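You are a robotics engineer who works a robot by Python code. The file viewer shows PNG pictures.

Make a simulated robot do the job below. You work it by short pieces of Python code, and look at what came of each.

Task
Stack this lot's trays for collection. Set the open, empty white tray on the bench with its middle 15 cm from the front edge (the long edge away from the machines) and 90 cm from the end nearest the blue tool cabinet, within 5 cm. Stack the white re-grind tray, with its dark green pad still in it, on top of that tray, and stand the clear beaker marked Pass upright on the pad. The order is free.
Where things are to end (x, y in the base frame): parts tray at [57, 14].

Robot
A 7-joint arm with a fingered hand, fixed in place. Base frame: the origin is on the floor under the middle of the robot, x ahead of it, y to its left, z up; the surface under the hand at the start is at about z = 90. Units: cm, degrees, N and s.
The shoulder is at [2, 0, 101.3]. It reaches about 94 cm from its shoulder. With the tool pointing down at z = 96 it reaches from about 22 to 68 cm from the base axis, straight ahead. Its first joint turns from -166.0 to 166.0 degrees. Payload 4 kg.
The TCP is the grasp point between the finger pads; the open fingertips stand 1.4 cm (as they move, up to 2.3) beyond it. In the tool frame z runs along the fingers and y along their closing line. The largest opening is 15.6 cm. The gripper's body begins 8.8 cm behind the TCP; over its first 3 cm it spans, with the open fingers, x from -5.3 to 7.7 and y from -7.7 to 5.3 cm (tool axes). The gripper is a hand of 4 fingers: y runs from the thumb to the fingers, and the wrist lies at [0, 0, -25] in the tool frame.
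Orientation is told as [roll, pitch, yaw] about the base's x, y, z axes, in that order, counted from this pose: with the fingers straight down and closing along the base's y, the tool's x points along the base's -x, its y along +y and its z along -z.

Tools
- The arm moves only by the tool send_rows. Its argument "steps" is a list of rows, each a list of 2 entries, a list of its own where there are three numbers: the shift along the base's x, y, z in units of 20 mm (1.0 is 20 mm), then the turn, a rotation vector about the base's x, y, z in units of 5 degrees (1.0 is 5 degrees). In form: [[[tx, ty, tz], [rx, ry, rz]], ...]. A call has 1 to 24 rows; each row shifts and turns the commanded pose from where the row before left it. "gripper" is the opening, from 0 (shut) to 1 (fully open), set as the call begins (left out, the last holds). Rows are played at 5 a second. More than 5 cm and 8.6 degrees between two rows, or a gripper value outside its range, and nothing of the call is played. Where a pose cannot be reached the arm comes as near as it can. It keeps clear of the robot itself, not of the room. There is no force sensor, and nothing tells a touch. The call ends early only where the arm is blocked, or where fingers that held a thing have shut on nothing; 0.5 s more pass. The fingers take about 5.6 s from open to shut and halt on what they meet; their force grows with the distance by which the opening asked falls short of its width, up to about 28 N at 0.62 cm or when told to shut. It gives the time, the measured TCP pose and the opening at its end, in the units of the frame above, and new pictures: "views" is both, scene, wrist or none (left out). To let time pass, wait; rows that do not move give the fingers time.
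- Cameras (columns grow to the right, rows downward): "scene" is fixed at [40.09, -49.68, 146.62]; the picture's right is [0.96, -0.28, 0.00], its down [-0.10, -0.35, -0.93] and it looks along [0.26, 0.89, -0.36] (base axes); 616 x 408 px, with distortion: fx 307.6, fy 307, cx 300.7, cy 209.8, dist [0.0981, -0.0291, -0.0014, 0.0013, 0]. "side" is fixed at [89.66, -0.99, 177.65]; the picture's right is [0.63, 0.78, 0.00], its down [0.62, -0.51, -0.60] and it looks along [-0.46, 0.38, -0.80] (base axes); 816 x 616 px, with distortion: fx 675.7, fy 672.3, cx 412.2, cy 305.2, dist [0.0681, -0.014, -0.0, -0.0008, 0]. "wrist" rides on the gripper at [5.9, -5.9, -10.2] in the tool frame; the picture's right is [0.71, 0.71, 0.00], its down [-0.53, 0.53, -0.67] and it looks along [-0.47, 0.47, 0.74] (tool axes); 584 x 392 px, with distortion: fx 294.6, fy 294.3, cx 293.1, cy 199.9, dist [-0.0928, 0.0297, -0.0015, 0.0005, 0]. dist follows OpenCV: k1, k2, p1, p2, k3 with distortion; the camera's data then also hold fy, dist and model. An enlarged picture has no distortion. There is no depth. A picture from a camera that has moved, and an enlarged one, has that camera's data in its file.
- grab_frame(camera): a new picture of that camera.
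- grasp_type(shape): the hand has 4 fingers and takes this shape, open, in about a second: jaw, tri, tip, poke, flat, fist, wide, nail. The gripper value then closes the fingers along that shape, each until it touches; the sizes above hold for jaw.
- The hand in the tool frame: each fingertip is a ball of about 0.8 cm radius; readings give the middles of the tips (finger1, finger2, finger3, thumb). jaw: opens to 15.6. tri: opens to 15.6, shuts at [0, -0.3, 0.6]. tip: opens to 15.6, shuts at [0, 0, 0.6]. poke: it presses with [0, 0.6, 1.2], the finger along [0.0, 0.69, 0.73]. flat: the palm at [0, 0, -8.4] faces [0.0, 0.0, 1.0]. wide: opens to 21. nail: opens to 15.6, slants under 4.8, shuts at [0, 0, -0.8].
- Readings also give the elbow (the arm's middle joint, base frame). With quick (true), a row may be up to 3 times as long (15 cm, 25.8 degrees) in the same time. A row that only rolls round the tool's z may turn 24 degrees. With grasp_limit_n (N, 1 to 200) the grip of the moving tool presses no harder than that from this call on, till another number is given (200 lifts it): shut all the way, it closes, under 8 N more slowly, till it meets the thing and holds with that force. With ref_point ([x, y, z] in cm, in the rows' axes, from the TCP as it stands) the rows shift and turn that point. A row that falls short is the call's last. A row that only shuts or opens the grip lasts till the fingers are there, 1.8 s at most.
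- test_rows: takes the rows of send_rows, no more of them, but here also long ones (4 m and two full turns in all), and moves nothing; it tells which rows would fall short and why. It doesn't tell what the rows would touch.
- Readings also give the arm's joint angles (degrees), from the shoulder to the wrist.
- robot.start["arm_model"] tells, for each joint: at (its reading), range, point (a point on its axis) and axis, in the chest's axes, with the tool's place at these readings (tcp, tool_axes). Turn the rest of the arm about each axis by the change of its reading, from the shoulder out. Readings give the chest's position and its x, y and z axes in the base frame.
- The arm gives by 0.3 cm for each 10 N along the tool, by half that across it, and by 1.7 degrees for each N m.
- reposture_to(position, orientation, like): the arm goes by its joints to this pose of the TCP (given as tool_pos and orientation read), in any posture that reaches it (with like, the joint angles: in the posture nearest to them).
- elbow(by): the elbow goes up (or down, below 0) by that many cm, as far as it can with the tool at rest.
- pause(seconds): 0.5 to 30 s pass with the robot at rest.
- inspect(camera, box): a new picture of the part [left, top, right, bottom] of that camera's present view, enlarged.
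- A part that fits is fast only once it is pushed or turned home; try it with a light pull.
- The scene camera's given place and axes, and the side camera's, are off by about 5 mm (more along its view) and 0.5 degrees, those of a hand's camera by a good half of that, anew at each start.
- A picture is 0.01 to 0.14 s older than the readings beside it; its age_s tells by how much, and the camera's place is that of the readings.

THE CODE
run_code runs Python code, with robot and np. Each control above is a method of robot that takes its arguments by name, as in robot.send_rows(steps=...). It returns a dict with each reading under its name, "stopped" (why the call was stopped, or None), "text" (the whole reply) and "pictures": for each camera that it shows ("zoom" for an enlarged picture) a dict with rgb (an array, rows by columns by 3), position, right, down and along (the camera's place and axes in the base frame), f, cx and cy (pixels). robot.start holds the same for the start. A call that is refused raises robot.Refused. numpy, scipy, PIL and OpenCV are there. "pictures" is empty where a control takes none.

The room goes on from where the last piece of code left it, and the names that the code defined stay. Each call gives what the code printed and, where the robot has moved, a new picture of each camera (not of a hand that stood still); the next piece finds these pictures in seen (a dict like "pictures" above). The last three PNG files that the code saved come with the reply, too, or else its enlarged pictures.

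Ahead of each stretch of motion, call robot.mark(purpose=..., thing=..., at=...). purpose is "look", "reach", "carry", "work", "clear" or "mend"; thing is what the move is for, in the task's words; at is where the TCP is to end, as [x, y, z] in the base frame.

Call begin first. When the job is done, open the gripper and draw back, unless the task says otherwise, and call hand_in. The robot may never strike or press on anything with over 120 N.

Request:
begin()

```text
The code runs in /workdir/runs/start0.
t: 0.0
tool_pos: [24.2, 33.07, 120.03]
orientation: [0.0, 0.0, 0.0]
gripper_width: 15.58
shape: jaw
fingertips: [[8.61, -0.02, 0.65], [-0.01, 8.6, 0.53], [-8.64, 0.0, 0.63], [-0.02, -8.61, 0.6]]
joint angles: [16.7, 15.9, 91.2, 75.4, 163.6, -104.4, 160.3]
elbow: [11.4, 0.94, 132.37]
chest position: [0.01, 0.01, 101.31]
chest axes: [[1.0, 0.0004, 0.0], [-0.0004, 1.0, 0.0], [0.0, 0.0, 1.0]]
at 0 s; pictures: scene, wrist, side
```

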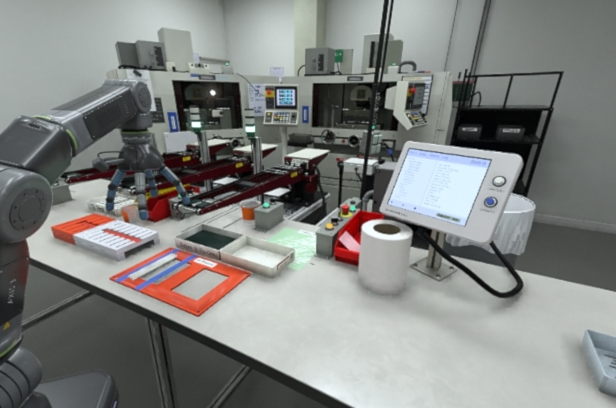

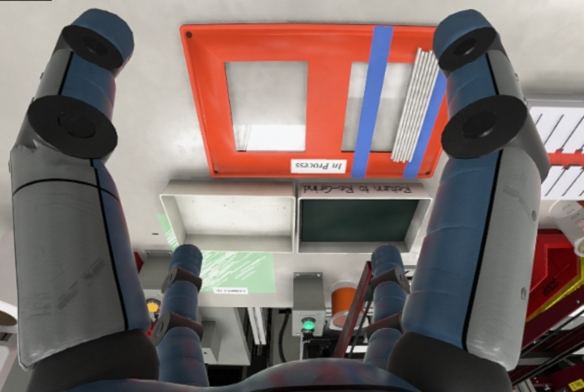

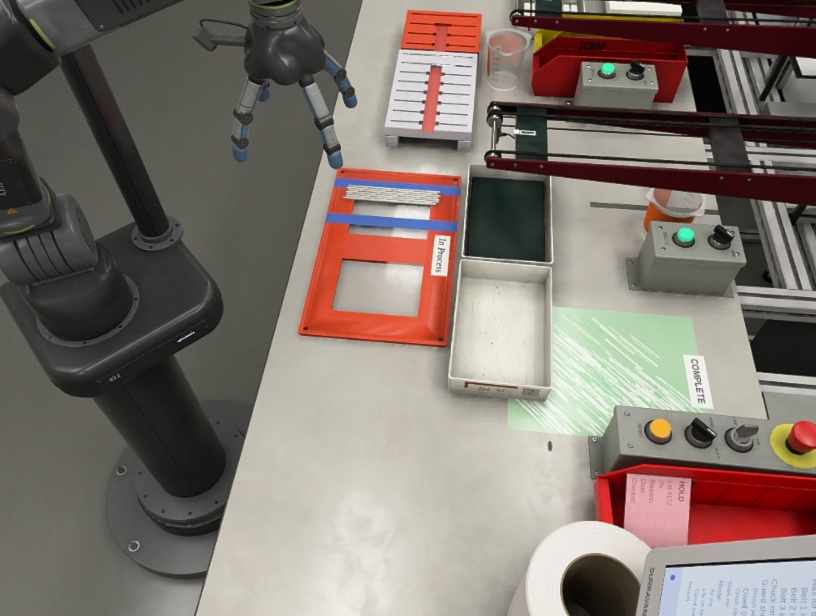

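```python
s=robot.start
print(s.keys())
for k,v in s.items():
    if k not in('pictures',): print(k,v)
for k,p in s['pictures'].items():
    print(k,{a:(b if a!='rgb' else b.shape) for a,b in p.items()})
```

```text
dict_keys(['stopped', 'text', 't', 'tool_pos', 'orientation', 'gripper_width', 'shape', 'fingertips', 'joint angles', 'elbow', 'chest position', 'chest axes', 'pictures', 'arm_model'])
stopped None
text t: 0.0
tool_pos: [24.2, 33.07, 120.03]
orientation: [0.0, 0.0, 0.0]
gripper_width: 15.58
shape: jaw
fingertips: [[8.61, -0.02, 0.65], [-0.01, 8.6, 0.53], [-8.64, 0.0, 0.63], [-0.02, -8.61, 0.6]]
joint angles: [16.7, 15.9, 91.2, 75.4, 163.6, -104.4, 160.3]
elbow: [11.4, 0.94, 132.37]
chest position: [0.01, 0.01, 101.31]
chest axes: [[1.0, 0.0004, 0.0], [-0.0004, 1.0, 0.0], [0.0, 0.0, 1.0]]
t 0.0
tool_pos [24.2, 33.07, 120.03]
orientation [0.0, 0.0, 0.0]
gripper_width 15.58
shape jaw
fingertips [[8.61, -0.02, 0.65], [-0.01, 8.6, 0.53], [-8.64, 0.0, 0.63], [-0.02, -8.61, 0.6]]
joint angles [16.7, 15.9, 91.2, 75.4, 163.6, -104.4, 160.3]
elbow [11.4, 0.94, 132.37]
chest position [0.01, 0.01, 101.31]
chest axes [[1.0, 0.0004, 0.0], [-0.0004, 1.0, 0.0], [0.0, 0.0, 1.0]]
arm_model {'at': [16.74, 15.89, 91.16, 75.37, 163.58, -104.39, 160.26], 'range': [[-164.0, 164.0], [-84.0, 118.0], [-147.0, 147.0], [2.0, 147.0], [-164.0, 164.0], [-115.0, 55.0], [-172.0, 172.0]], 'point': [[2.0, 0.0, -16.47], [2.0, 0.0, 0.0], [4.56, -0.77, 9.4], [11.54, 1.02, 31.34], [16.04, 10.46, 37.7], [24.14, 33.05, 43.85], [24.14, 33.05, 36.85]], 'axis': [[0.0, 0.0, -1.0], [0.288, 0.9576, 0.0], [0.2622, -0.0788, 0.9618], [-0.9267, 0.2575, 0.2737], [0.3267, 0.9119, 0.2483], [0.9414, -0.3373, 0.0001], [0.0001, -0.0002, -1.0]], 'slides': [False, False, False, False, False, False, False], 'tcp': [24.14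, 33.05, 18.82], 'tool_axes': [[-1.0, -0.0004, -0.0001], [-0.0004, 1.0, -0.0002], [0.0001, -0.0002, -1.0]]}
scene {'position': array([ 40.09, -49.68, 146.62]), 'right': array([ 0.9608, -0.2773,  0.    ]), 'down': array([-0.101 , -0.3498, -0.9314]), 'along': array([ 0.2583,  0.8948, -0.3641]), 'f': 307.6, 'cx': 300.7, 'cy': 209.8, 'fy': 307.0, 'dist': array([ 0.0981, -0.0291, -0.0014,  0.0013,  0.    ]), 'model': 'radial', 'age_s': 0.13, 'rgb': (408, 616, 3)}
wrist {'position': array([ 18.32,  27.15, 130.33]), 'right': array([-0.7076,  0.7066,  0.0009]), 'down': array([0.5261, 0.5261, 0.6681]), 'along': array([ 0.4716,  0.4733, -0.744 ]), 'f': 294.6, 'cx': 293.1, 'cy': 199.9, 'fy': 294.3, 'dist': array([-0.0928,  0.0297, -0.0015,  0.0005,  0.    ]), 'model': 'radial', 'age_s': 0.103, 'rgb': (392, 584, 3)}
side {'position': array([ 89.66,  -0.99, 177.65]), 'right': array([0.6307, 0.7761, 0.    ]), 'down': array([ 0.6225, -0.5059, -0.5972]), 'along': array([-0.4634,  0.3766, -0.8021]), 'f': 675.7, 'cx': 412.2, 'cy': 305.2, 'fy': 672.3, 'dist': array([ 0.0681, -0.014 , -0.    , -0.0008,  0.    ]), 'model': 'radial', 'age_s': 0.132, 'rgb': (616, 816, 3)}
at 0 s; pictures: none, as the robot has not moved
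```

```python
z1=robot.inspect(camera='side',box=[420,140,620,420])
z2=robot.inspect(camera='side',box=[460,10,580,110])
z3=robot.inspect(camera='side',box=[620,160,740,260])
print({a:(b if a!='rgb' else b.shape) for a,b in z1['pictures']['zoom'].items()})
```

```text
{'position': array([ 89.66,  -0.99, 177.65]), 'right': array([0.6307, 0.7761, 0.    ]), 'down': array([ 0.6225, -0.5059, -0.5972]), 'along': array([-0.4634,  0.3766, -0.8021]), 'f': 1473.8, 'cx': 174.0, 'cy': 360.6, 'age_s': 0.132, 'rgb': (612, 816, 3)}
at 0 s; pictures: 002_zoom.png, 003_zoom.png, 004_zoom.png
```

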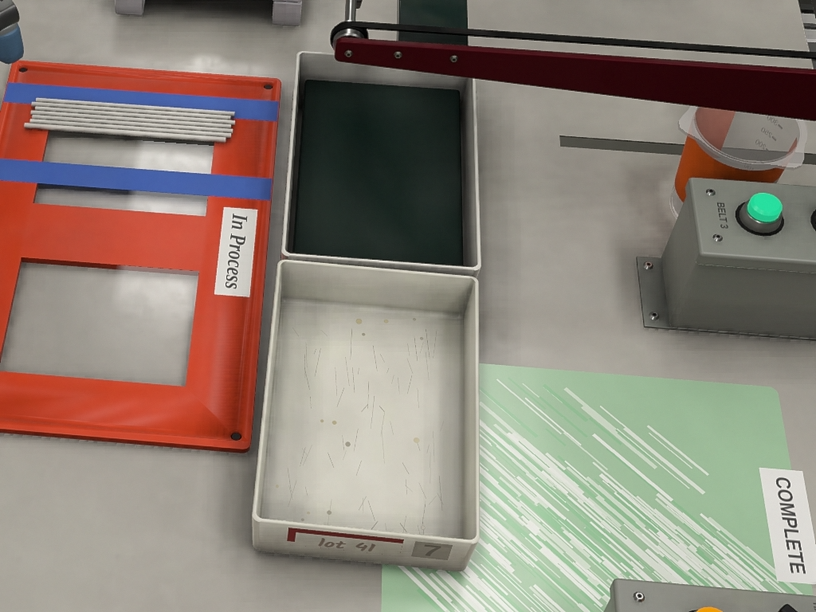

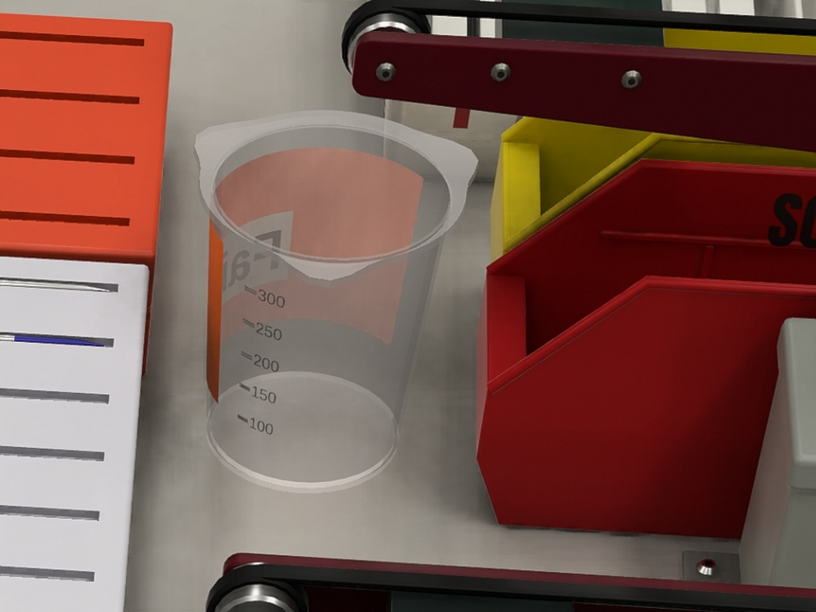

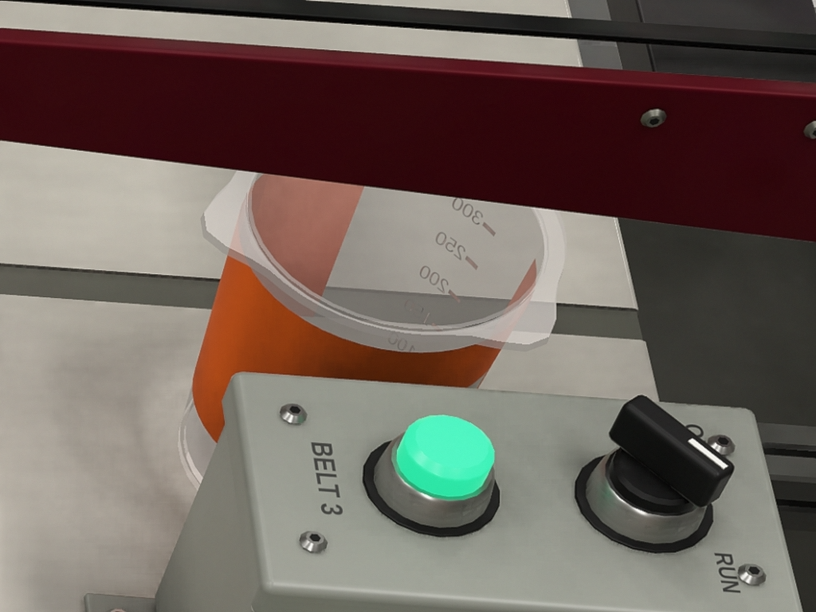

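```python
z4=robot.inspect(camera='scene',box=[160,160,340,290])
z5=robot.inspect(camera='scene',box=[80,170,200,250])
z6=robot.inspect(camera='wrist',box=[280,240,420,350])
```

```text
at 0 s; pictures: 005_zoom.png, 006_zoom.png, 007_zoom.png
```

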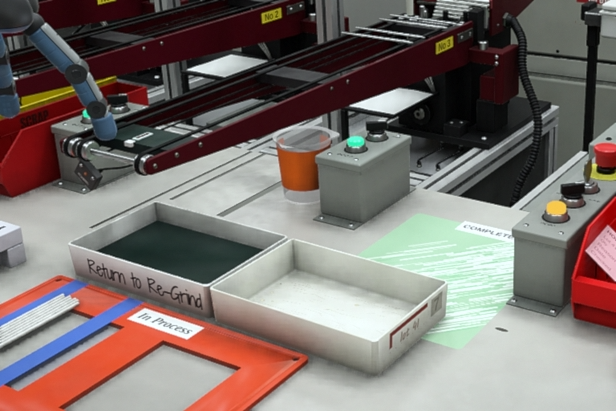

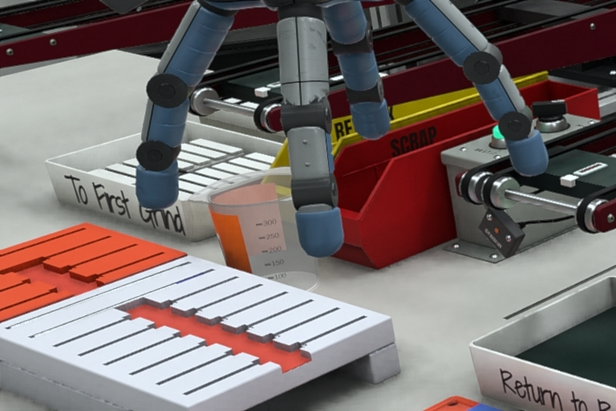

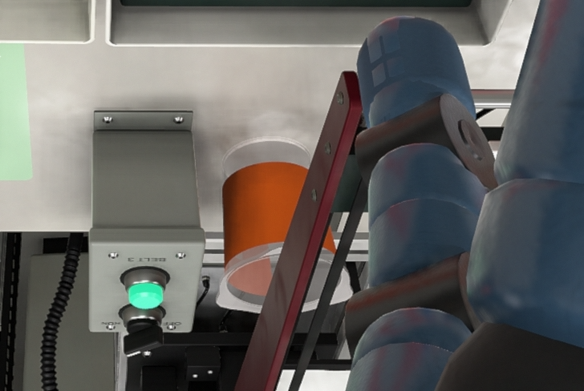

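```python
z7=robot.inspect(camera='scene',box=[228,190,278,228])
z8=robot.inspect(camera='side',box=[478,25,538,95])
z9=robot.inspect(camera='wrist',box=[500,150,584,260])
```

```text
at 0 s; pictures: 008_zoom.png, 009_zoom.png, 010_zoom.png
```

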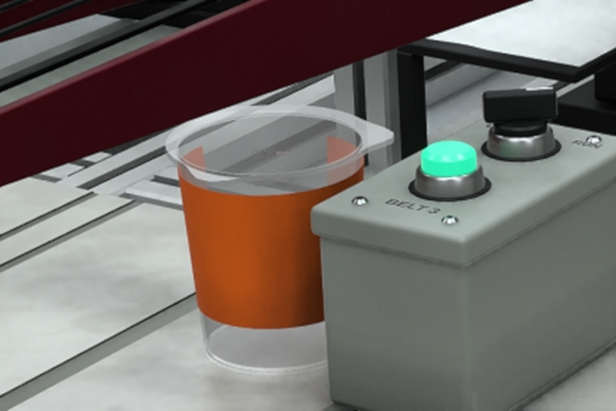

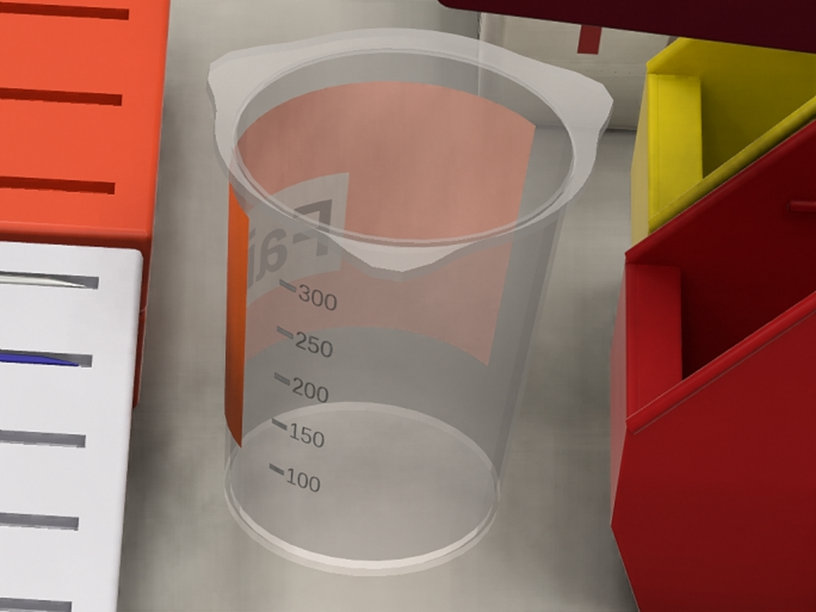

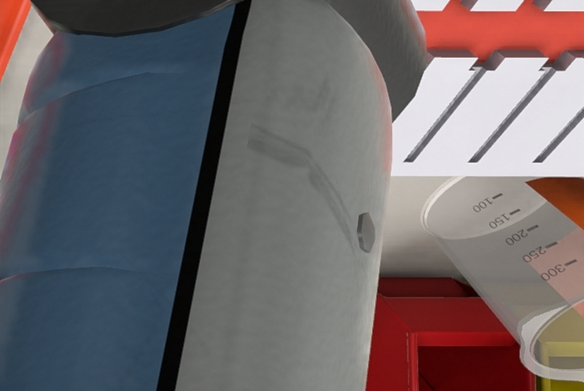

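```python
z=robot.inspect(camera='side',box=[640,180,712,234])
z=robot.inspect(camera='scene',box=[20,150,140,250])
z=robot.inspect(camera='scene',box=[300,180,616,408])
```

```text
at 0 s; pictures: 011_zoom.png, 012_zoom.png, 013_zoom.png
```

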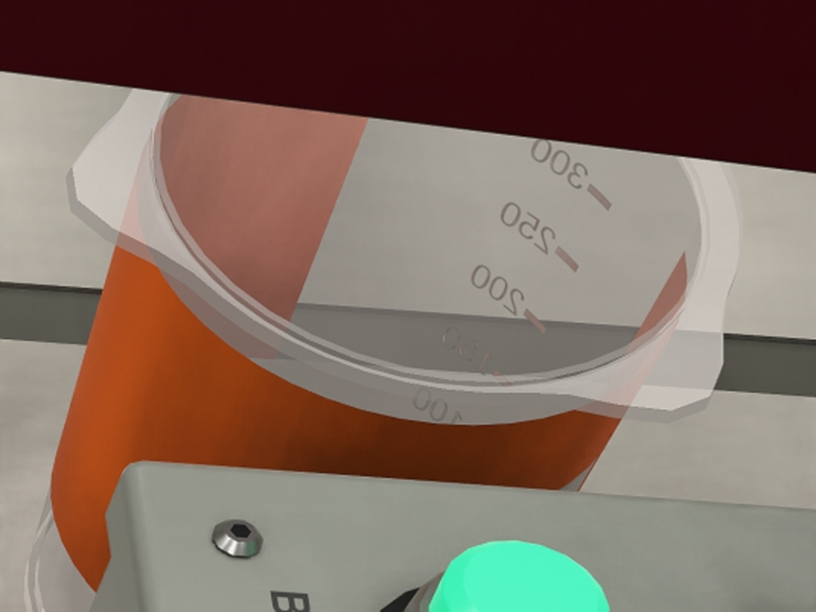

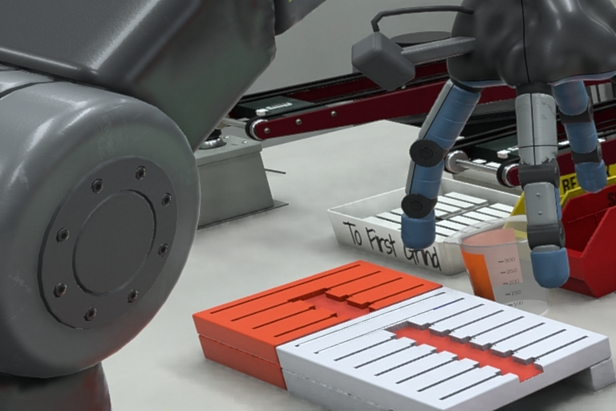

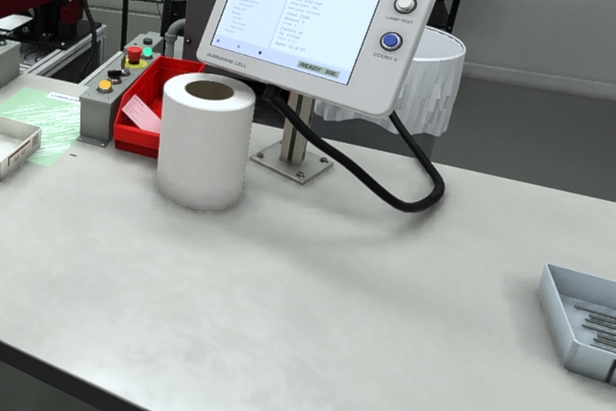

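```python
from PIL import Image
import cv2
z=robot.inspect(camera='side',box=[484,42,514,70])
im=z['pictures']['zoom']['rgb']
im2=im[:,::-1].astype(float)
im2=np.clip((im2-90)*3,0,255).astype(np.uint8)
Image.fromarray(im2).save('lab.png')
Image.fromarray(im[:,::-1].copy()).save('lab0.png')
```

```text
at 0 s; pictures: lab.png, lab0.png
```

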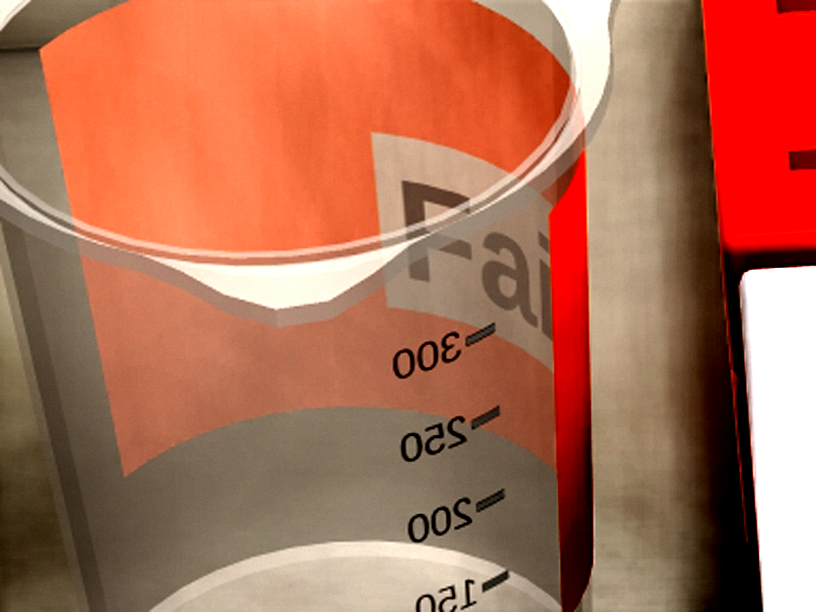

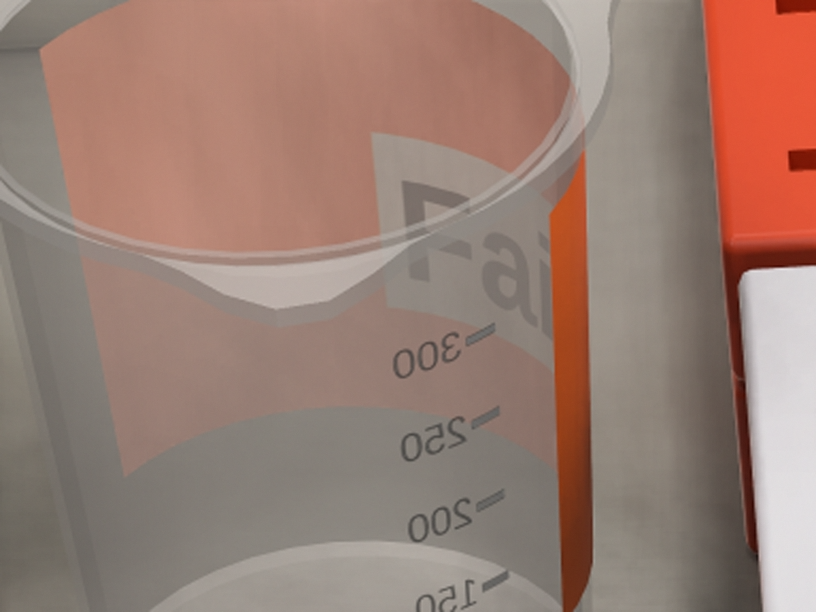

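```python
def ray(p,u,v):
    f=p['f'];fy=p.get('fy',f)
    if 'dist' in p:
        K=np.array([[f,0,p['cx']],[0,fy,p['cy']],[0,0,1]])
        x,y=cv2.undistortPoints(np.array([[[u,v]]],float),K,np.array(p['dist'],float))[0,0]
    else:
        x=(u-p['cx'])/f;y=(v-p['cy'])/fy
    d=x*np.array(p['right'])+y*np.array(p['down'])+np.array(p['along'])
    return np.array(p['position'],float),d/np.linalg.norm(d)
def onz(p,u,v,z):
    o,d=ray(p,u,v);return o+d*(z-o[2])/d[2]
def proj(p,P):
    P=np.atleast_2d(P)-np.array(p['position'])
    x=P@np.array(p['right']);y=P@np.array(p['down']);z=P@np.array(p['along'])
    x=x/z;y=y/z
    if 'dist' in p:
        k1,k2,p1,p2,k3=p['dist'];r2=x*x+y*y;s=1+k1*r2+k2*r2*r2+k3*r2**3
        x,y=x*s+2*p1*x*y+p2*(r2+2*x*x),y*s+p1*(r2+2*y*y)+2*p2*x*y
    return np.stack([p['f']*x+p['cx'],p.get('fy',p['f'])*y+p['cy']],1)
def tri(*obs):
    A=np.zeros((3,3));b=np.zeros(3);R=[]
    for p,u,v in obs:
        o,d=ray(p,u,v);M=np.eye(3)-np.outer(d,d);A+=M;b+=M@o;R.append((o,M))
    X=np.linalg.solve(A,b)
    return X.round(2),[round(float(np.linalg.norm(M@(X-o))),2) for o,M in R]
np.set_printoptions(precision=2,suppress=True)
P0=robot.start['pictures']
Z=lambda z:z['pictures']['zoom']
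a,b=Z(z1),Z(z4)
print('empty tray rim corners')
print(tri((a,252,517),(b,378,344)))
print(tri((a,476,541),(b,447,281)))
print(tri((a,279,260),(b,210,288)))
print(tri((a,478,277),(b,291,238)))
print('regrind')
print(tri((a,283,254),(b,207,285)))
print(tri((a,479,271),(b,288,236)))
print(tri((a,299,52),(b,68,243)))
print('beaker2 rim')
print(tri((Z(z3),398,235),(Z(z7),270,145)))
print('box base corner', tri((a,641,327),(b,345,229)), tri((a,637,257),(b,312,219)))
print('bench edge',onz(P0['side'],197,615,90),onz(P0['side'],280,322,90),onz(P0['side'],361,0,90))
print('fail',onz(Z(z2),303,432,90))
```

```text
empty tray rim corners
(array([54.78, 34.02, 93.74]), [0.42, 0.42])
(array([65.01, 44.36, 93.72]), [0.1, 0.1])
(array([39.2 , 50.17, 93.83]), [0.27, 0.27])
(array([49.45, 60.81, 93.51]), [0.16, 0.16])
regrind
(array([38.94, 50.79, 93.89]), [0.23, 0.23])
(array([49.14, 61.2 , 93.64]), [0.15, 0.15])
(array([23.04, 66.75, 93.73]), [0.28, 0.28])
beaker2 rim
(array([54.26, 84.17, 98.02]), [0.11, 0.11])
box base corner (array([58.03, 70.8 , 88.7 ]), [0.32, 0.32]) (array([53.78, 75.36, 89.03]), [0.15, 0.15])
bench edge [58.68 -8.69 90.  ] [28.41 21.82 90.  ] [-39.74  88.41  90.  ]
fail [ 4.83 92.82 90.  ]
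at 0 s; pictures: none, as the robot has not moved
```

```python
za=robot.inspect(camera='side',box=[460,0,816,267])
zb=robot.inspect(camera='side',box=[460,349,816,616])
zc=robot.inspect(camera='scene',box=[130,120,330,253])
```

```text
at 0 s; pictures: 015_zoom.png, 016_zoom.png, 017_zoom.png
```

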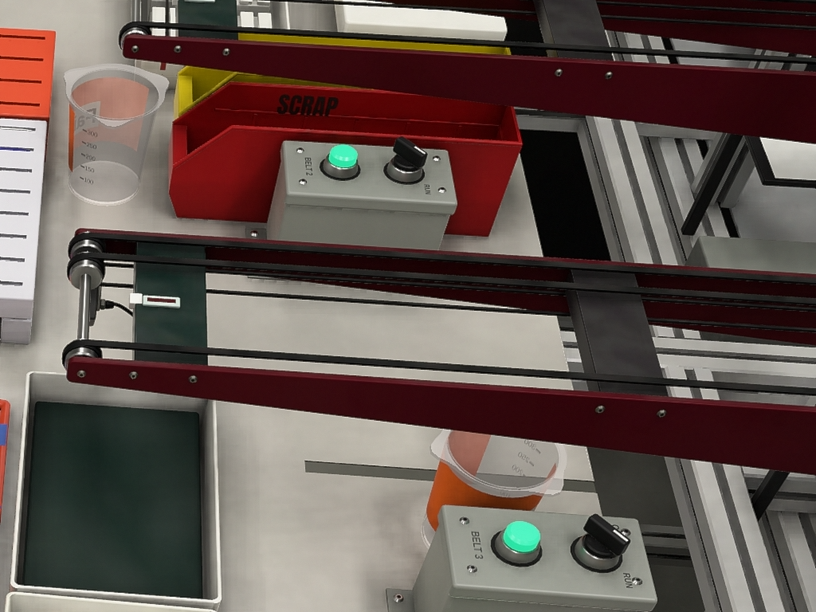

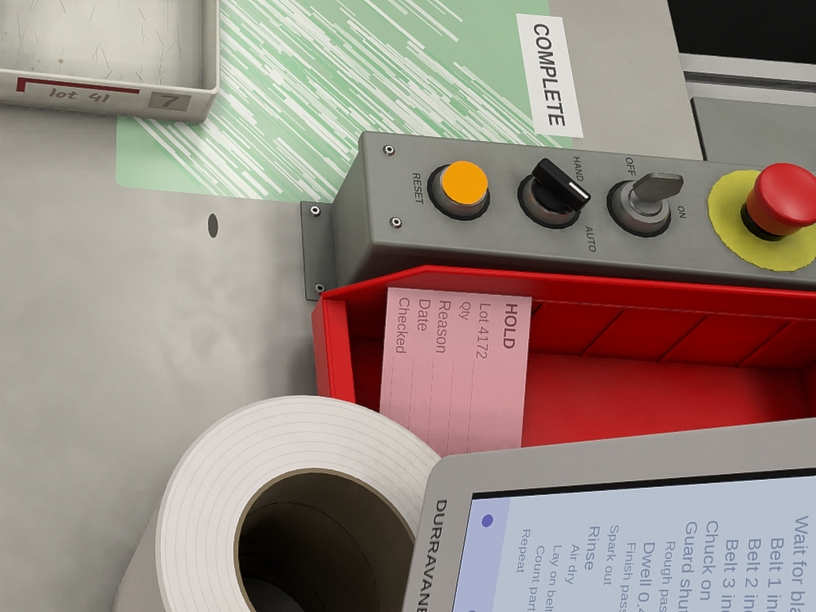

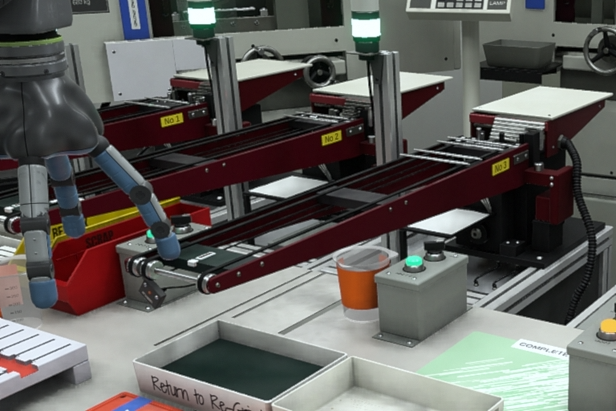

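```python
zd=robot.inspect(camera='side',box=[160,300,580,616])
ze=robot.inspect(camera='scene',box=[300,180,440,300])
zf=robot.inspect(camera='wrist',box=[310,270,380,335])
```

```text
at 0 s; pictures: 018_zoom.png, 019_zoom.png, 020_zoom.png
```

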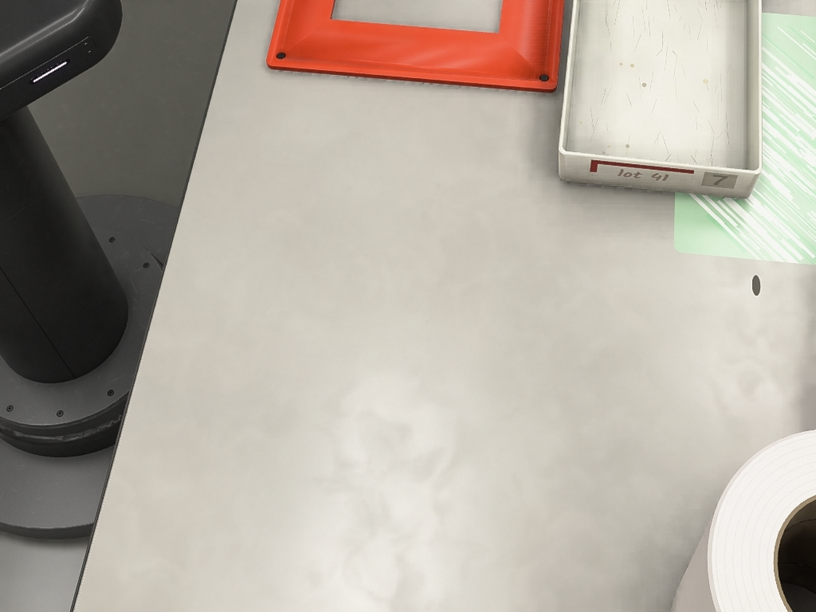

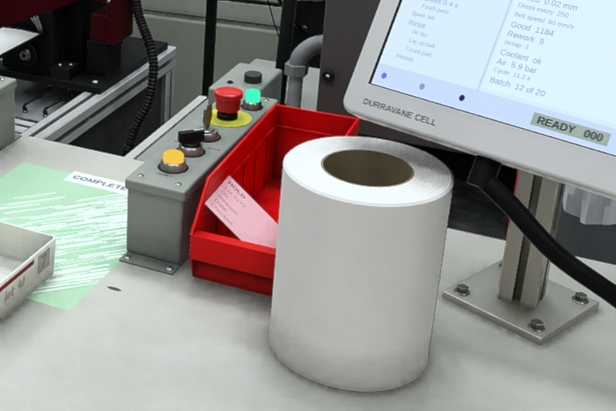

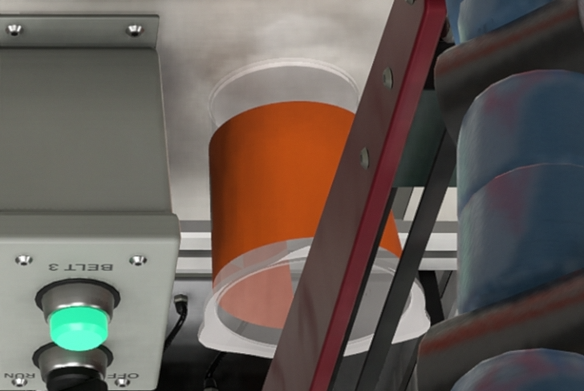

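```python
zg=robot.inspect(camera='side',box=[300,0,560,195])
zh=robot.inspect(camera='wrist',box=[150,140,450,341])
zi=robot.inspect(camera='wrist',box=[150,0,450,201])
print(tri((Z(z7),273,348),(Z(zf),285,100)))
print(tri((Z(z2),303,432),(Z(z5),277,281)))
print('fail rim',tri((Z(z2),332,192),(Z(z5),262,187)))
# box screws
print(tri((a,651,266),(Z(z6),179,120)),tri((a,654,317),(Z(z6),106,120)))
print(tri((Z(z3),292,413),(Z(zf),138,261),(Z(z7),360,201)),tri((Z(z3),313,542),(Z(zf),22,260),(Z(z7),450,221)))
```

```text
(array([53.88, 80.65, 90.91]), [0.82, 0.82])
(array([ 4.76, 92.97, 89.73]), [0.14, 0.14])
fail rim (array([ 5.01, 92.8 , 98.76]), [0.41, 0.41])
(array([55.86, 73.51, 91.11]), [0.24, 0.24]) (array([59.29, 69.73, 91.24]), [0.2, 0.2])
(array([57.22, 74.79, 99.35]), [0.49, 0.58, 0.84]) (array([60.33, 71.7 , 99.32]), [0.51, 0.59, 0.85])
at 0 s; pictures: 021_zoom.png, 022_zoom.png, 023_zoom.png
```

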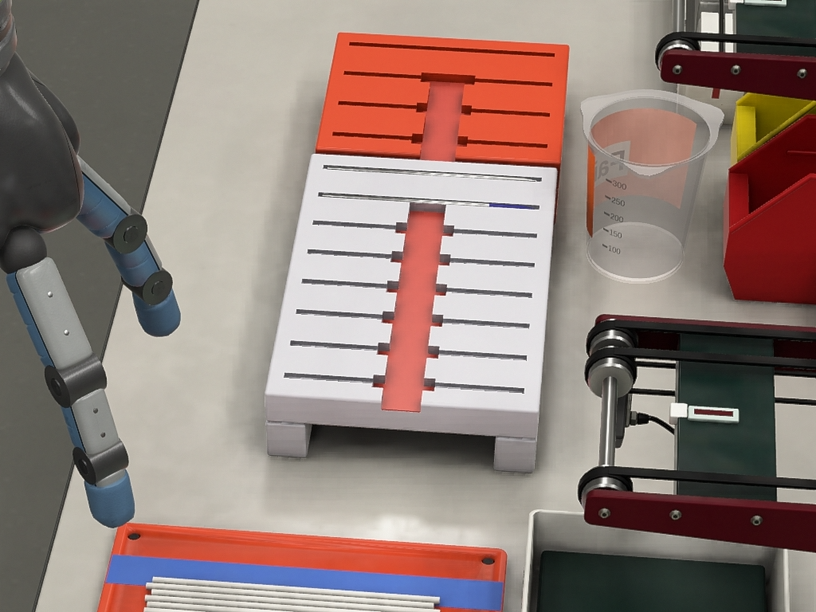

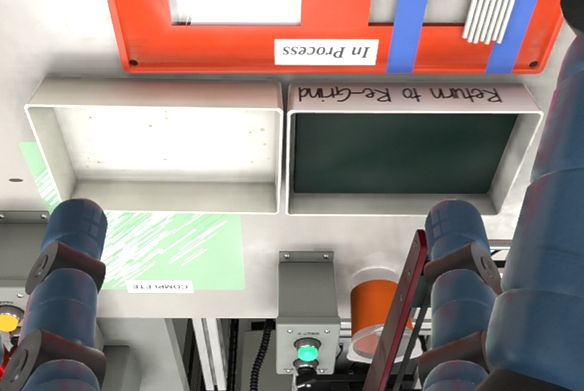

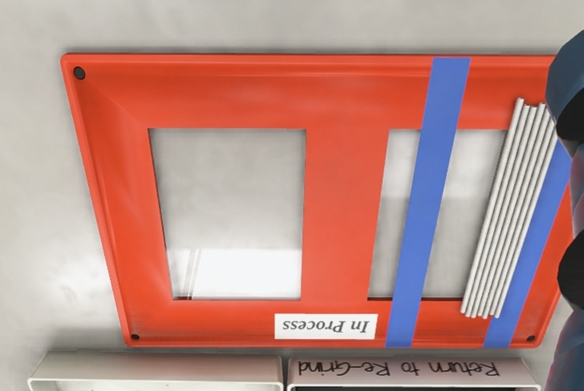

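```python
zj=robot.inspect(camera='scene',box=[105,225,255,325])
zk=robot.inspect(camera='scene',box=[90,150,200,223])
zl=robot.inspect(camera='side',box=[180,20,400,185])
```

```text
at 0 s; pictures: 024_zoom.png, 025_zoom.png, 026_zoom.png
```

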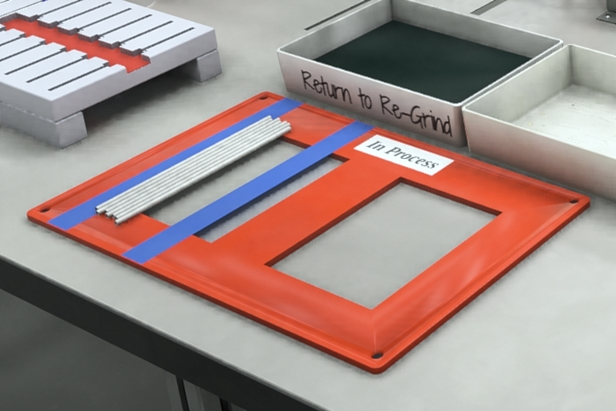

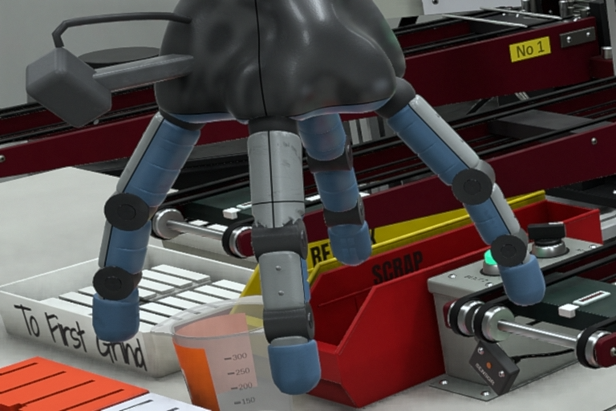

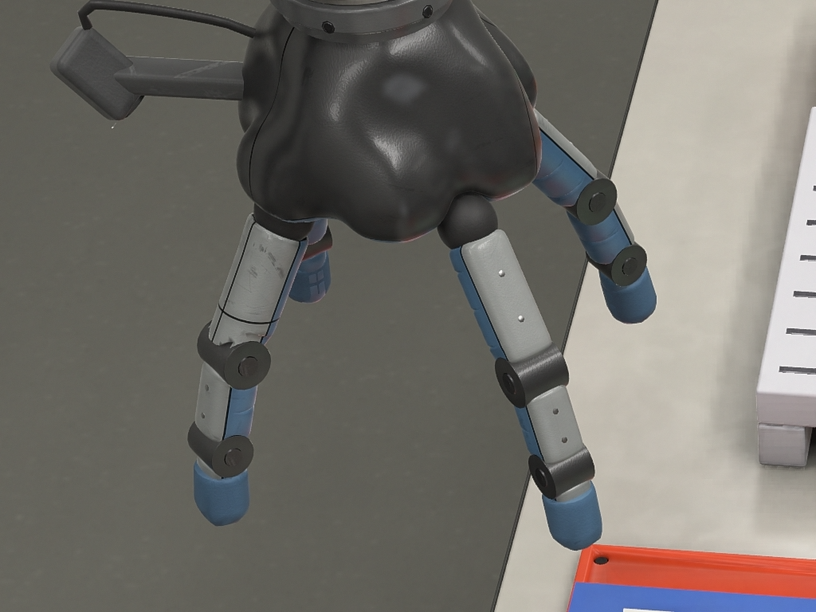

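```python
zm=robot.inspect(camera='scene',box=[232,192,298,236])
zn=robot.inspect(camera='side',box=[600,175,770,303])
zo=robot.inspect(camera='wrist',box=[270,262,390,343])
```

```text
at 0 s; pictures: 027_zoom.png, 028_zoom.png, 029_zoom.png
```

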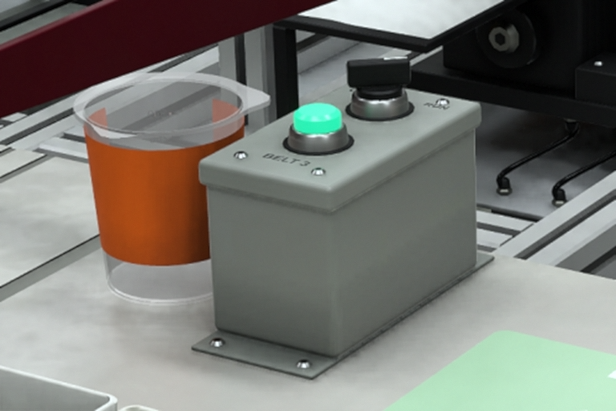

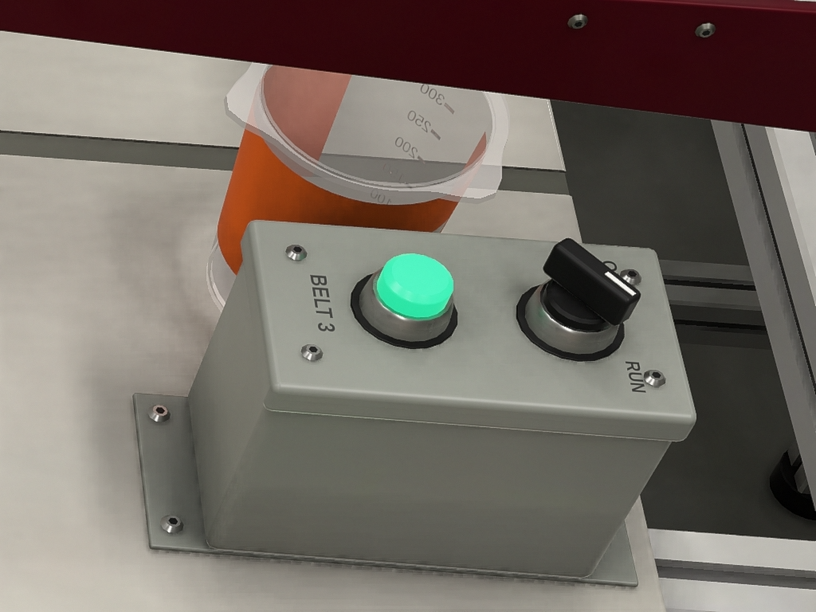

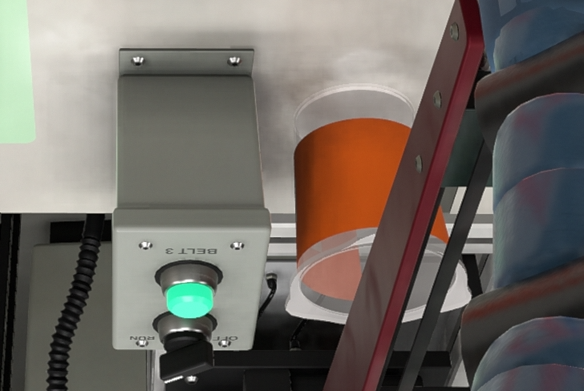

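```python
from scipy.optimize import least_squares
from scipy.spatial.transform import Rotation as Rot
def camname(p):
    pos=np.array(p['position'])
    if np.linalg.norm(pos-P0['scene']['position'])<0.5: return 'scene'
    if np.linalg.norm(pos-P0['side']['position'])<0.5: return 'side'
    return 'wrist'
CORR={'scene':np.zeros(6),'side':np.zeros(6),'wrist':np.zeros(6)}
def fix(p,corr=None):
    c=(corr or CORR)[camname(p)]
    M=np.stack([p['right'],p['down'],p['along']],1)
    U,_,Vt=np.linalg.svd(M);M=U@Vt
    M2=M@Rot.from_rotvec(np.radians(c[3:])).as_matrix()
    q=dict(p);q['position']=np.array(p['position'])+M@c[:3];q['right'],q['down'],q['along']=M2.T
    return q
L={
'h1':[(a,24,69),(Z(zj),45,209.5),(Z(zg),134,536),(Z(zl),601,560)],
'h2':[(a,268,86),(Z(zj),263,97.5),(Z(zi),531,338),(Z(zh),533,64),(Z(zg),488,561)],
'h3':[(a,235,436),(Z(zj),574,201),(Z(zi),135,337),(Z(zh),133,63),(Z(zd),544,77)],
'h4':[(Z(zd),281,55),(Z(zj),377,355),(Z(zi),79,73)],
'oval':[(Z(zd),756,285),(Z(zh),16,180),(b,502,329),(Z(ze),114,289),(Z(zb),213,225)],
's1':[(Z(zm),217,342),(Z(zn),160,411),(Z(zo),234,61)],
's2':[(Z(zm),304,363),(Z(zn),172,522),(Z(zo),138,61)],
's3':[(Z(zm),241,155),(Z(zn),296,251),(Z(zo),237,246)],
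's4':[(Z(zm),318,171),(Z(zn),312,351),(Z(zo),146,245)],
's5':[(Z(zm),444,101),(Z(zn),655,377),(Z(zo),142,343)],
's6':[(Z(ze),129,258),(Z(zb),315,211)],
's7':[(Z(ze),169,269),(Z(zb),320,288)],
'c1':[(a,349,54),(Z(zo),454,31),(b,154,168)],
'c2':[(a,398,55),(Z(zo),437,100),(b,181,157)],
'c3':[(a,454,59),(Z(zo),419,162),(b,210,145)],
'w1':[(Z(zj),401,177),(Z(zi),301,300),(a,199,258)],
'w2':[(Z(zj),502,212),(Z(zi),172,300),(a,185,386)],
't1':[(Z(zk),116,322),(Z(zl),309,283)],
't2':[(Z(zk),351,247),(Z(zl),631,301)],
't3':[(Z(zk),525,286),(Z(zl),577,525)],
't4':[(Z(zk),296,372),(Z(zl),221,502)],
}
tcp0=np.array(robot.start['tool_pos']);R0=np.diag([-1.,1,-1])
known={f't{i+1}':tcp0+R0@np.array(t) for i,t in enumerate(robot.start['fingertips'])}
names=list(L)
X0=np.array([tri(*L[n])[0] for n in names])
def res(x):
    corr={'scene':x[:6],'side':x[6:12],'wrist':x[12:18]}
    X=x[18:].reshape(-1,3);r=[]
    r+=list(x[:6]/np.array([.4,.4,.7,.4,.4,.4]))+list(x[6:12]/np.array([.4,.4,.7,.4,.4,.4]))+list(x[12:18]/np.array([.25,.25,.4,.25,.25,.25]))
    for n,P in zip(names,X):
        for p,u,v in L[n]:
            q=fix(p,corr);d=np.linalg.norm(P-q['position'])
            e=(proj(q,P)[0]-[u,v])
            sg=1.2 if n[0]!='t' else 4
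            r+=list(e/sg)
        if n in known: r+=list((P-known[n])/np.array([.12,.12,.3]))
        if n=='oval': r.append((P[2]-90)/0.5)
    return np.array(r)
sol=least_squares(res,np.r_[np.zeros(18),X0.ravel()],loss='soft_l1')
x=sol.x;CORR={'scene':x[:6],'side':x[6:12],'wrist':x[12:18]}
print(CORR,np.sqrt(np.mean(sol.fun**2)))
def T(*obs): return tri(*[(fix(p),u,v) for p,u,v in obs])
def uv(P):
    P=np.array(P,float);return np.array([(P[0]-P[1])/2**.5,(P[0]+P[1])/2**.5,P[2]])
def xy(u,v,z): return np.array([(u+v)/2**.5,(v-u)/2**.5,z])
for n,P in zip(names,x[18:].reshape(-1,3)): print(n,P,uv(P),T(*L[n])[1],known.get(n))
```

```text
{'scene': array([-0.17, -0.03, -0.3 ,  0.35,  0.36,  0.09]), 'side': array([ 0.22,  0.06,  0.15, -0.16, -0.02,  0.07]), 'wrist': array([ 0.2 , -0.11, -0.03,  0.04,  0.22, -0.07])} 1.0849570011690988
h1 [ 7.73 49.2  90.87] [-29.32  40.26  90.87] [0.06, 0.01, 0.03, 0.03] None
h2 [22.51 64.12 90.82] [-29.42  61.26  90.82] [0.0, 0.07, 0.05, 0.03, 0.06] None
h3 [47.75 38.9  90.73] [ 6.26 61.27 90.73] [0.06, 0.02, 0.04, 0.03, 0.03] None
h4 [32.88 24.07 90.7 ] [ 6.23 40.27 90.7 ] [0.02, 0.01, 0.02] None
oval [70.52 39.38 90.11] [22.02 77.71 90.11] [0.01, 0.02, 0.06, 0.05, 0.01] None
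s1 [55.75 73.91 90.57] [-12.84  91.69  90.57] [0.02, 0.02, 0.02] None
s2 [59.25 70.38 90.57] [-7.87 91.67 90.57] [0.01, 0.01, 0.0] None
s3 [57.52 75.18 99.36] [-12.49  93.83  99.36] [0.02, 0.0, 0.02] None
s4 [60.6  72.14 99.32] [-8.16 93.86 99.32] [0.02, 0.01, 0.01] None
s5 [68.2  79.68 99.36] [ -8.12 104.57  99.36] [0.03, 0.02, 0.02] None
s6 [73.85 44.72 90.32] [20.6  83.84 90.32] [0.08, 0.08] None
s7 [77.3  41.33 90.21] [25.43 83.88 90.21] [0.02, 0.02] None
c1 [ 35.37  59.47 105.87] [-17.04  67.06 105.87] [0.06, 0.12, 0.15] None
c2 [ 37.85  61.96 106.08] [-17.04  70.58 106.08] [0.21, 0.11, 0.3] None
c3 [ 40.63  64.78 106.04] [-17.07  74.53 106.04] [0.39, 0.35, 0.66] None
w1 [34.44 46.59 90.79] [-8.59 57.3  90.79] [0.46, 0.19, 0.61] None
w2 [42.18 38.82 90.8 ] [ 2.37 57.28 90.8 ] [0.04, 0.02, 0.03] None
t1 [ 15.62  33.08 119.39] [-12.34  34.44 119.39] [0.06, 0.06] [ 15.59  33.05 119.38]
t2 [ 24.21  41.66 119.48] [-12.34  46.58 119.48] [0.02, 0.02] [ 24.21  41.67 119.5 ]
t3 [ 32.84  33.08 119.44] [ -0.17  46.61 119.44] [0.03, 0.03] [ 32.84  33.07 119.4 ]
t4 [ 24.23  24.41 119.45] [ -0.13  34.39 119.45] [0.02, 0.02] [ 24.22  24.46 119.43]
at 0 s; pictures: none, as the robot has not moved
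```

```python
def TU(*o):
    X,e=T(*o);return uv(X).round(2),X,e
H=Z(zh)
print('empty')
print(TU((a,252,517),(b,378,344),(H,24,106)))
print(TU((a,476,541),(b,447,281)))
print(TU((a,279,260),(b,210,288),(H,282,110)))
print(TU((a,478,277),(b,291,238),(H,280,213)))
print('regrind')
print(TU((a,283,254),(b,207,285),(H,287,111)))
print(TU((a,479,271),(b,288,236),(H,286,214)))
print(TU((a,299,52),(b,68,243),(H,545,111)))
print('bottom edges',[uv(onz(fix(H),*q,90)) for q in [(50,77),(278,81),(291,82),(523,83)]])
print('bottom edges',[uv(onz(fix(a),*q,90)) for q in [(256,549),(465,571)]])
print('pad',TU((a,306,80),(b,96,251)),TU((a,460,90),(b,158,220),(H,487,193)),)
def fitcircle(obs,x0,fixz=None):
    def r(x):
        out=[]
        for p,pts in obs:
            q=fix(p)
            for u,v in pts:
                P=onz(q,u,v,x[2]);out.append(np.hypot(P[0]-x[0],P[1]-x[1])-x[3])
        if fixz is not None: out.append((x[2]-fixz)*100)
        return out
    s=least_squares(r,x0);return s.x,np.abs(s.fun).max()
B2=fitcircle([(Z(zn),[(262,92),(280,130),(330,166),(400,184),(450,177),(485,150),(491,118),(268,68)]),(Z(z7),[(180,147),(363,147),(270,174),(210,166),(330,166)]),(Z(zf),[(216,305),(250,333),(228,283)])],[54,83,99,4])
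print('b2 rim inner',B2,uv(B2[0][:3]))
B2b=fitcircle([(Z(z7),[(205,350),(240,370),(280,375),(320,368)]),(Z(zf),[(210,100),(235,72),(285,60),(330,68),(358,95)]),(Z(zn),[(208,275),(215,300)])],[54,83,90,3],90.1)
print('b2 base',B2b,uv(B2b[0][:3]))
B1=fitcircle([(Z(z8),[(234,135),(270,75),(400,48),(520,85),(573,160),(520,220),(410,244),(280,205)])],[5,93,99,4],B2[0][2])
print('b1 rim',B1,uv(B1[0][:3]))
B1b=fitcircle([(Z(z8),[(225,490),(360,403),(500,490),(360,575),(270,550),(460,550)])],[5,93,90,3],90.1)
print('b1 base',B1b)
print('spouts',[ (uv(onz(fix(Z(zn)),*q,B2[0][2]))) for q in [(226,97),(229,110),(499,192),(483,197),(508,120),(370,194)]])
print('dist',np.hypot(B2[0][0]-2,B2[0][1]),np.hypot(B1[0][0]-2,B1[0][1]))
```

```text
empty
(array([15.22, 63.  , 94.47]), array([55.31, 33.78, 94.47]), [0.25, 0.28, 0.11])
(array([15.34, 77.29, 94.63]), array([65.5 , 43.81, 94.63]), [0.04, 0.04])
(array([-6.95, 63.36, 94.63]), array([39.89, 49.72, 94.63]), [0.05, 0.04, 0.06])
(array([-6.93, 77.85, 94.54]), array([50.15, 59.95, 94.54]), [0.07, 0.09, 0.04])
regrind
(array([-7.45, 63.54, 94.73]), array([39.66, 50.2 , 94.73]), [0.04, 0.05, 0.07])
(array([-7.52, 77.96, 94.59]), array([49.81, 60.44, 94.59]), [0.09, 0.1, 0.05])
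(array([-29.8 ,  63.63,  94.58]), array([23.92, 66.06, 94.58]), [0.07, 0.1, 0.09])
bottom edges [array([14.46, 63.46, 90.  ]), array([-6.66, 63.9 , 90.  ]), array([-7.88, 64.01, 90.  ]), array([-29.64,  64.09,  90.  ])]
bottom edges [array([14.79, 63.33, 90.  ]), array([15.03, 77.33, 90.  ])]
pad (array([-26.25,  64.45,  94.31]), array([27.01, 64.13, 94.31]), [0.31, 0.31]) (array([-28.91,  77.21,  92.39]), array([34.15, 75.04, 92.39]), [0.03, 0.09, 0.07])
b2 rim inner (array([54.99, 82.63, 99.42,  3.71]), np.float64(0.400718475276554)) [-19.54  97.32  99.42]
b2 base (array([55.03, 83.03, 90.1 ,  3.2 ]), np.float64(0.27504677774358033)) [-19.8   97.62  90.1 ]
b1 rim (array([ 5.88, 91.88, 99.42,  3.84]), np.float64(0.09744872506202906)) [-60.81  69.13  99.42]
b1 base (array([ 5.65, 92.18, 90.1 ,  3.35]), np.float64(0.08640841619624329))
spouts [array([-19.44,  92.24,  99.42]), array([-18.82,  92.28,  99.42]), array([-15.82, 100.82,  99.42]), array([-15.53, 100.26,  99.42]), array([-19.29, 101.63,  99.42]), array([-15.29,  96.54,  99.42])]
dist 98.16555274461032 91.95836143121979
at 0 s; pictures: none, as the robot has not moved
```

```python
def oncone(p,u,v,c,near):
    o,d=ray(fix(p),u,v)
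    ts=np.linspace(20,200,36001);P=o+ts[:,None]*d
    f=np.hypot(P[:,0]-c[0],P[:,1]-c[1])-(3.3+(P[:,2]-90)*0.065)
    idx=np.where(np.diff(np.sign(f))!=0)[0]
    if len(idx)==0: i=np.argmin(f)
    else: i=idx[0] if near else idx[-1]
    return round(np.degrees(np.arctan2(P[i,1]-c[1],P[i,0]-c[0]))),round(P[i,2],1)
c1=(5.76,92.0);c2=(55.0,82.8)
q=Z(z8)
print('B1 band far end',oncone(q,534,127,c1,False),oncone(q,488,366,c1,False),'near end',oncone(q,248,217,c1,True),oncone(q,241,446,c1,True))
print('B1 label',oncone(q,349,172,c1,False),oncone(q,340,270,c1,False),oncone(q,250,270,c1,False),'tick',oncone(q,288,285,c1,True))
q=Z(zn)
print('B2 band',oncone(q,350,76,c2,False),oncone(q,322,155,c2,False),oncone(q,486,133,c2,False),'tick',oncone(q,449,109,c2,False))
q=Z(z7)
print(oncone(q,203,147,c2,False),oncone(q,328,138,c2,False),oncone(q,270,195,c2,True),oncone(q,270,329,c2,True),oncone(q,320,260,c2,True))
print(oncone(Z(zn),350,220,c2,True),oncone(Z(zn),430,226,c2,True),oncone(Z(zf),214,200,c2,True))
```

```text
B1 band far end (81, np.float64(98.5)) (81, np.float64(92.4)) near end (-105, np.float64(98.5)) (-104, np.float64(92.4))
B1 label (150, np.float64(96.3)) (150, np.float64(93.8)) (-167, np.float64(94.7)) tick (-82, np.float64(97.5))
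B2 band (133, np.float64(97.1)) (132, np.float64(93.4)) (45, np.float64(98.4)) tick (78, np.float64(97.5))
(132, np.float64(98.5)) (45, np.float64(98.5)) (-99, np.float64(98.6)) (-105, np.float64(92.4)) (-69, np.float64(95.3))
(-58, np.float64(97.5)) (-13, np.float64(96.9)) (-57, np.float64(95.4))
at 0 s; pictures: none, as the robot has not moved
```

```python
zp=robot.inspect(camera='scene',box=[0,208,300,408])
zq=robot.inspect(camera='scene',box=[0,60,240,220])
zr=robot.inspect(camera='side',box=[0,0,400,300])
```

```text
at 0 s; pictures: 030_zoom.png, 031_zoom.png, 032_zoom.png
```

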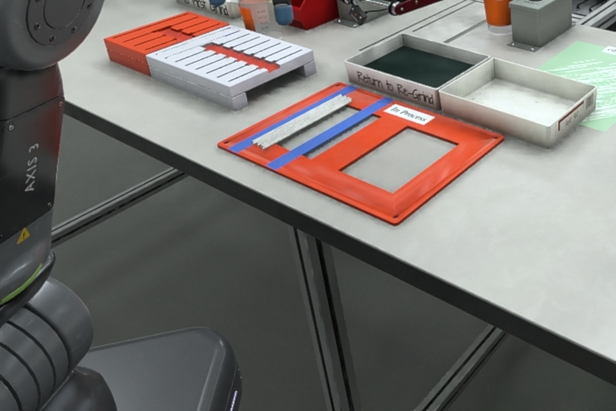

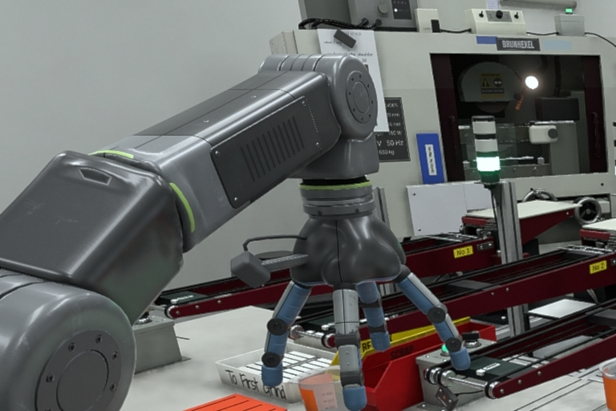

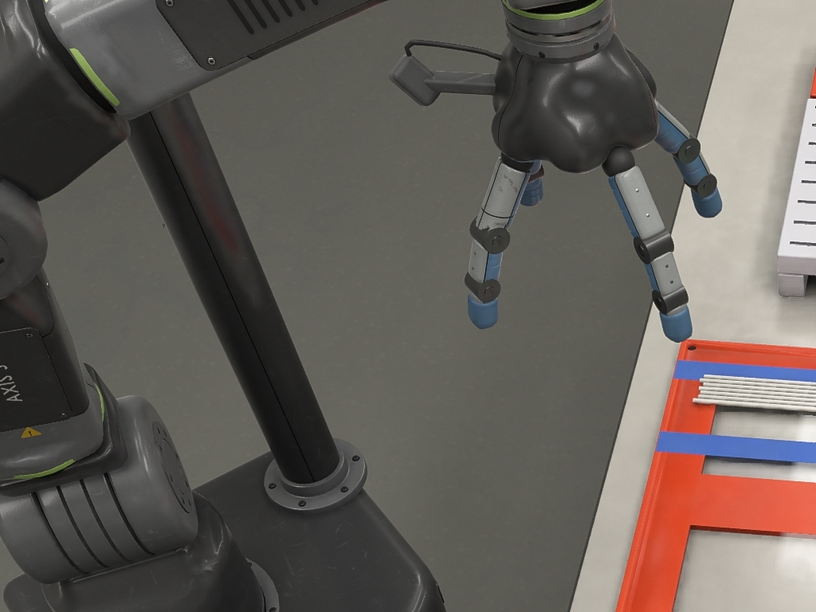

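```python
zs=robot.inspect(camera='scene',box=[168,195,258,255])
zt=robot.inspect(camera='side',box=[440,90,580,275])
zu=robot.inspect(camera='wrist',box=[285,168,445,275])
```

```text
at 0 s; pictures: 033_zoom.png, 034_zoom.png, 035_zoom.png
```

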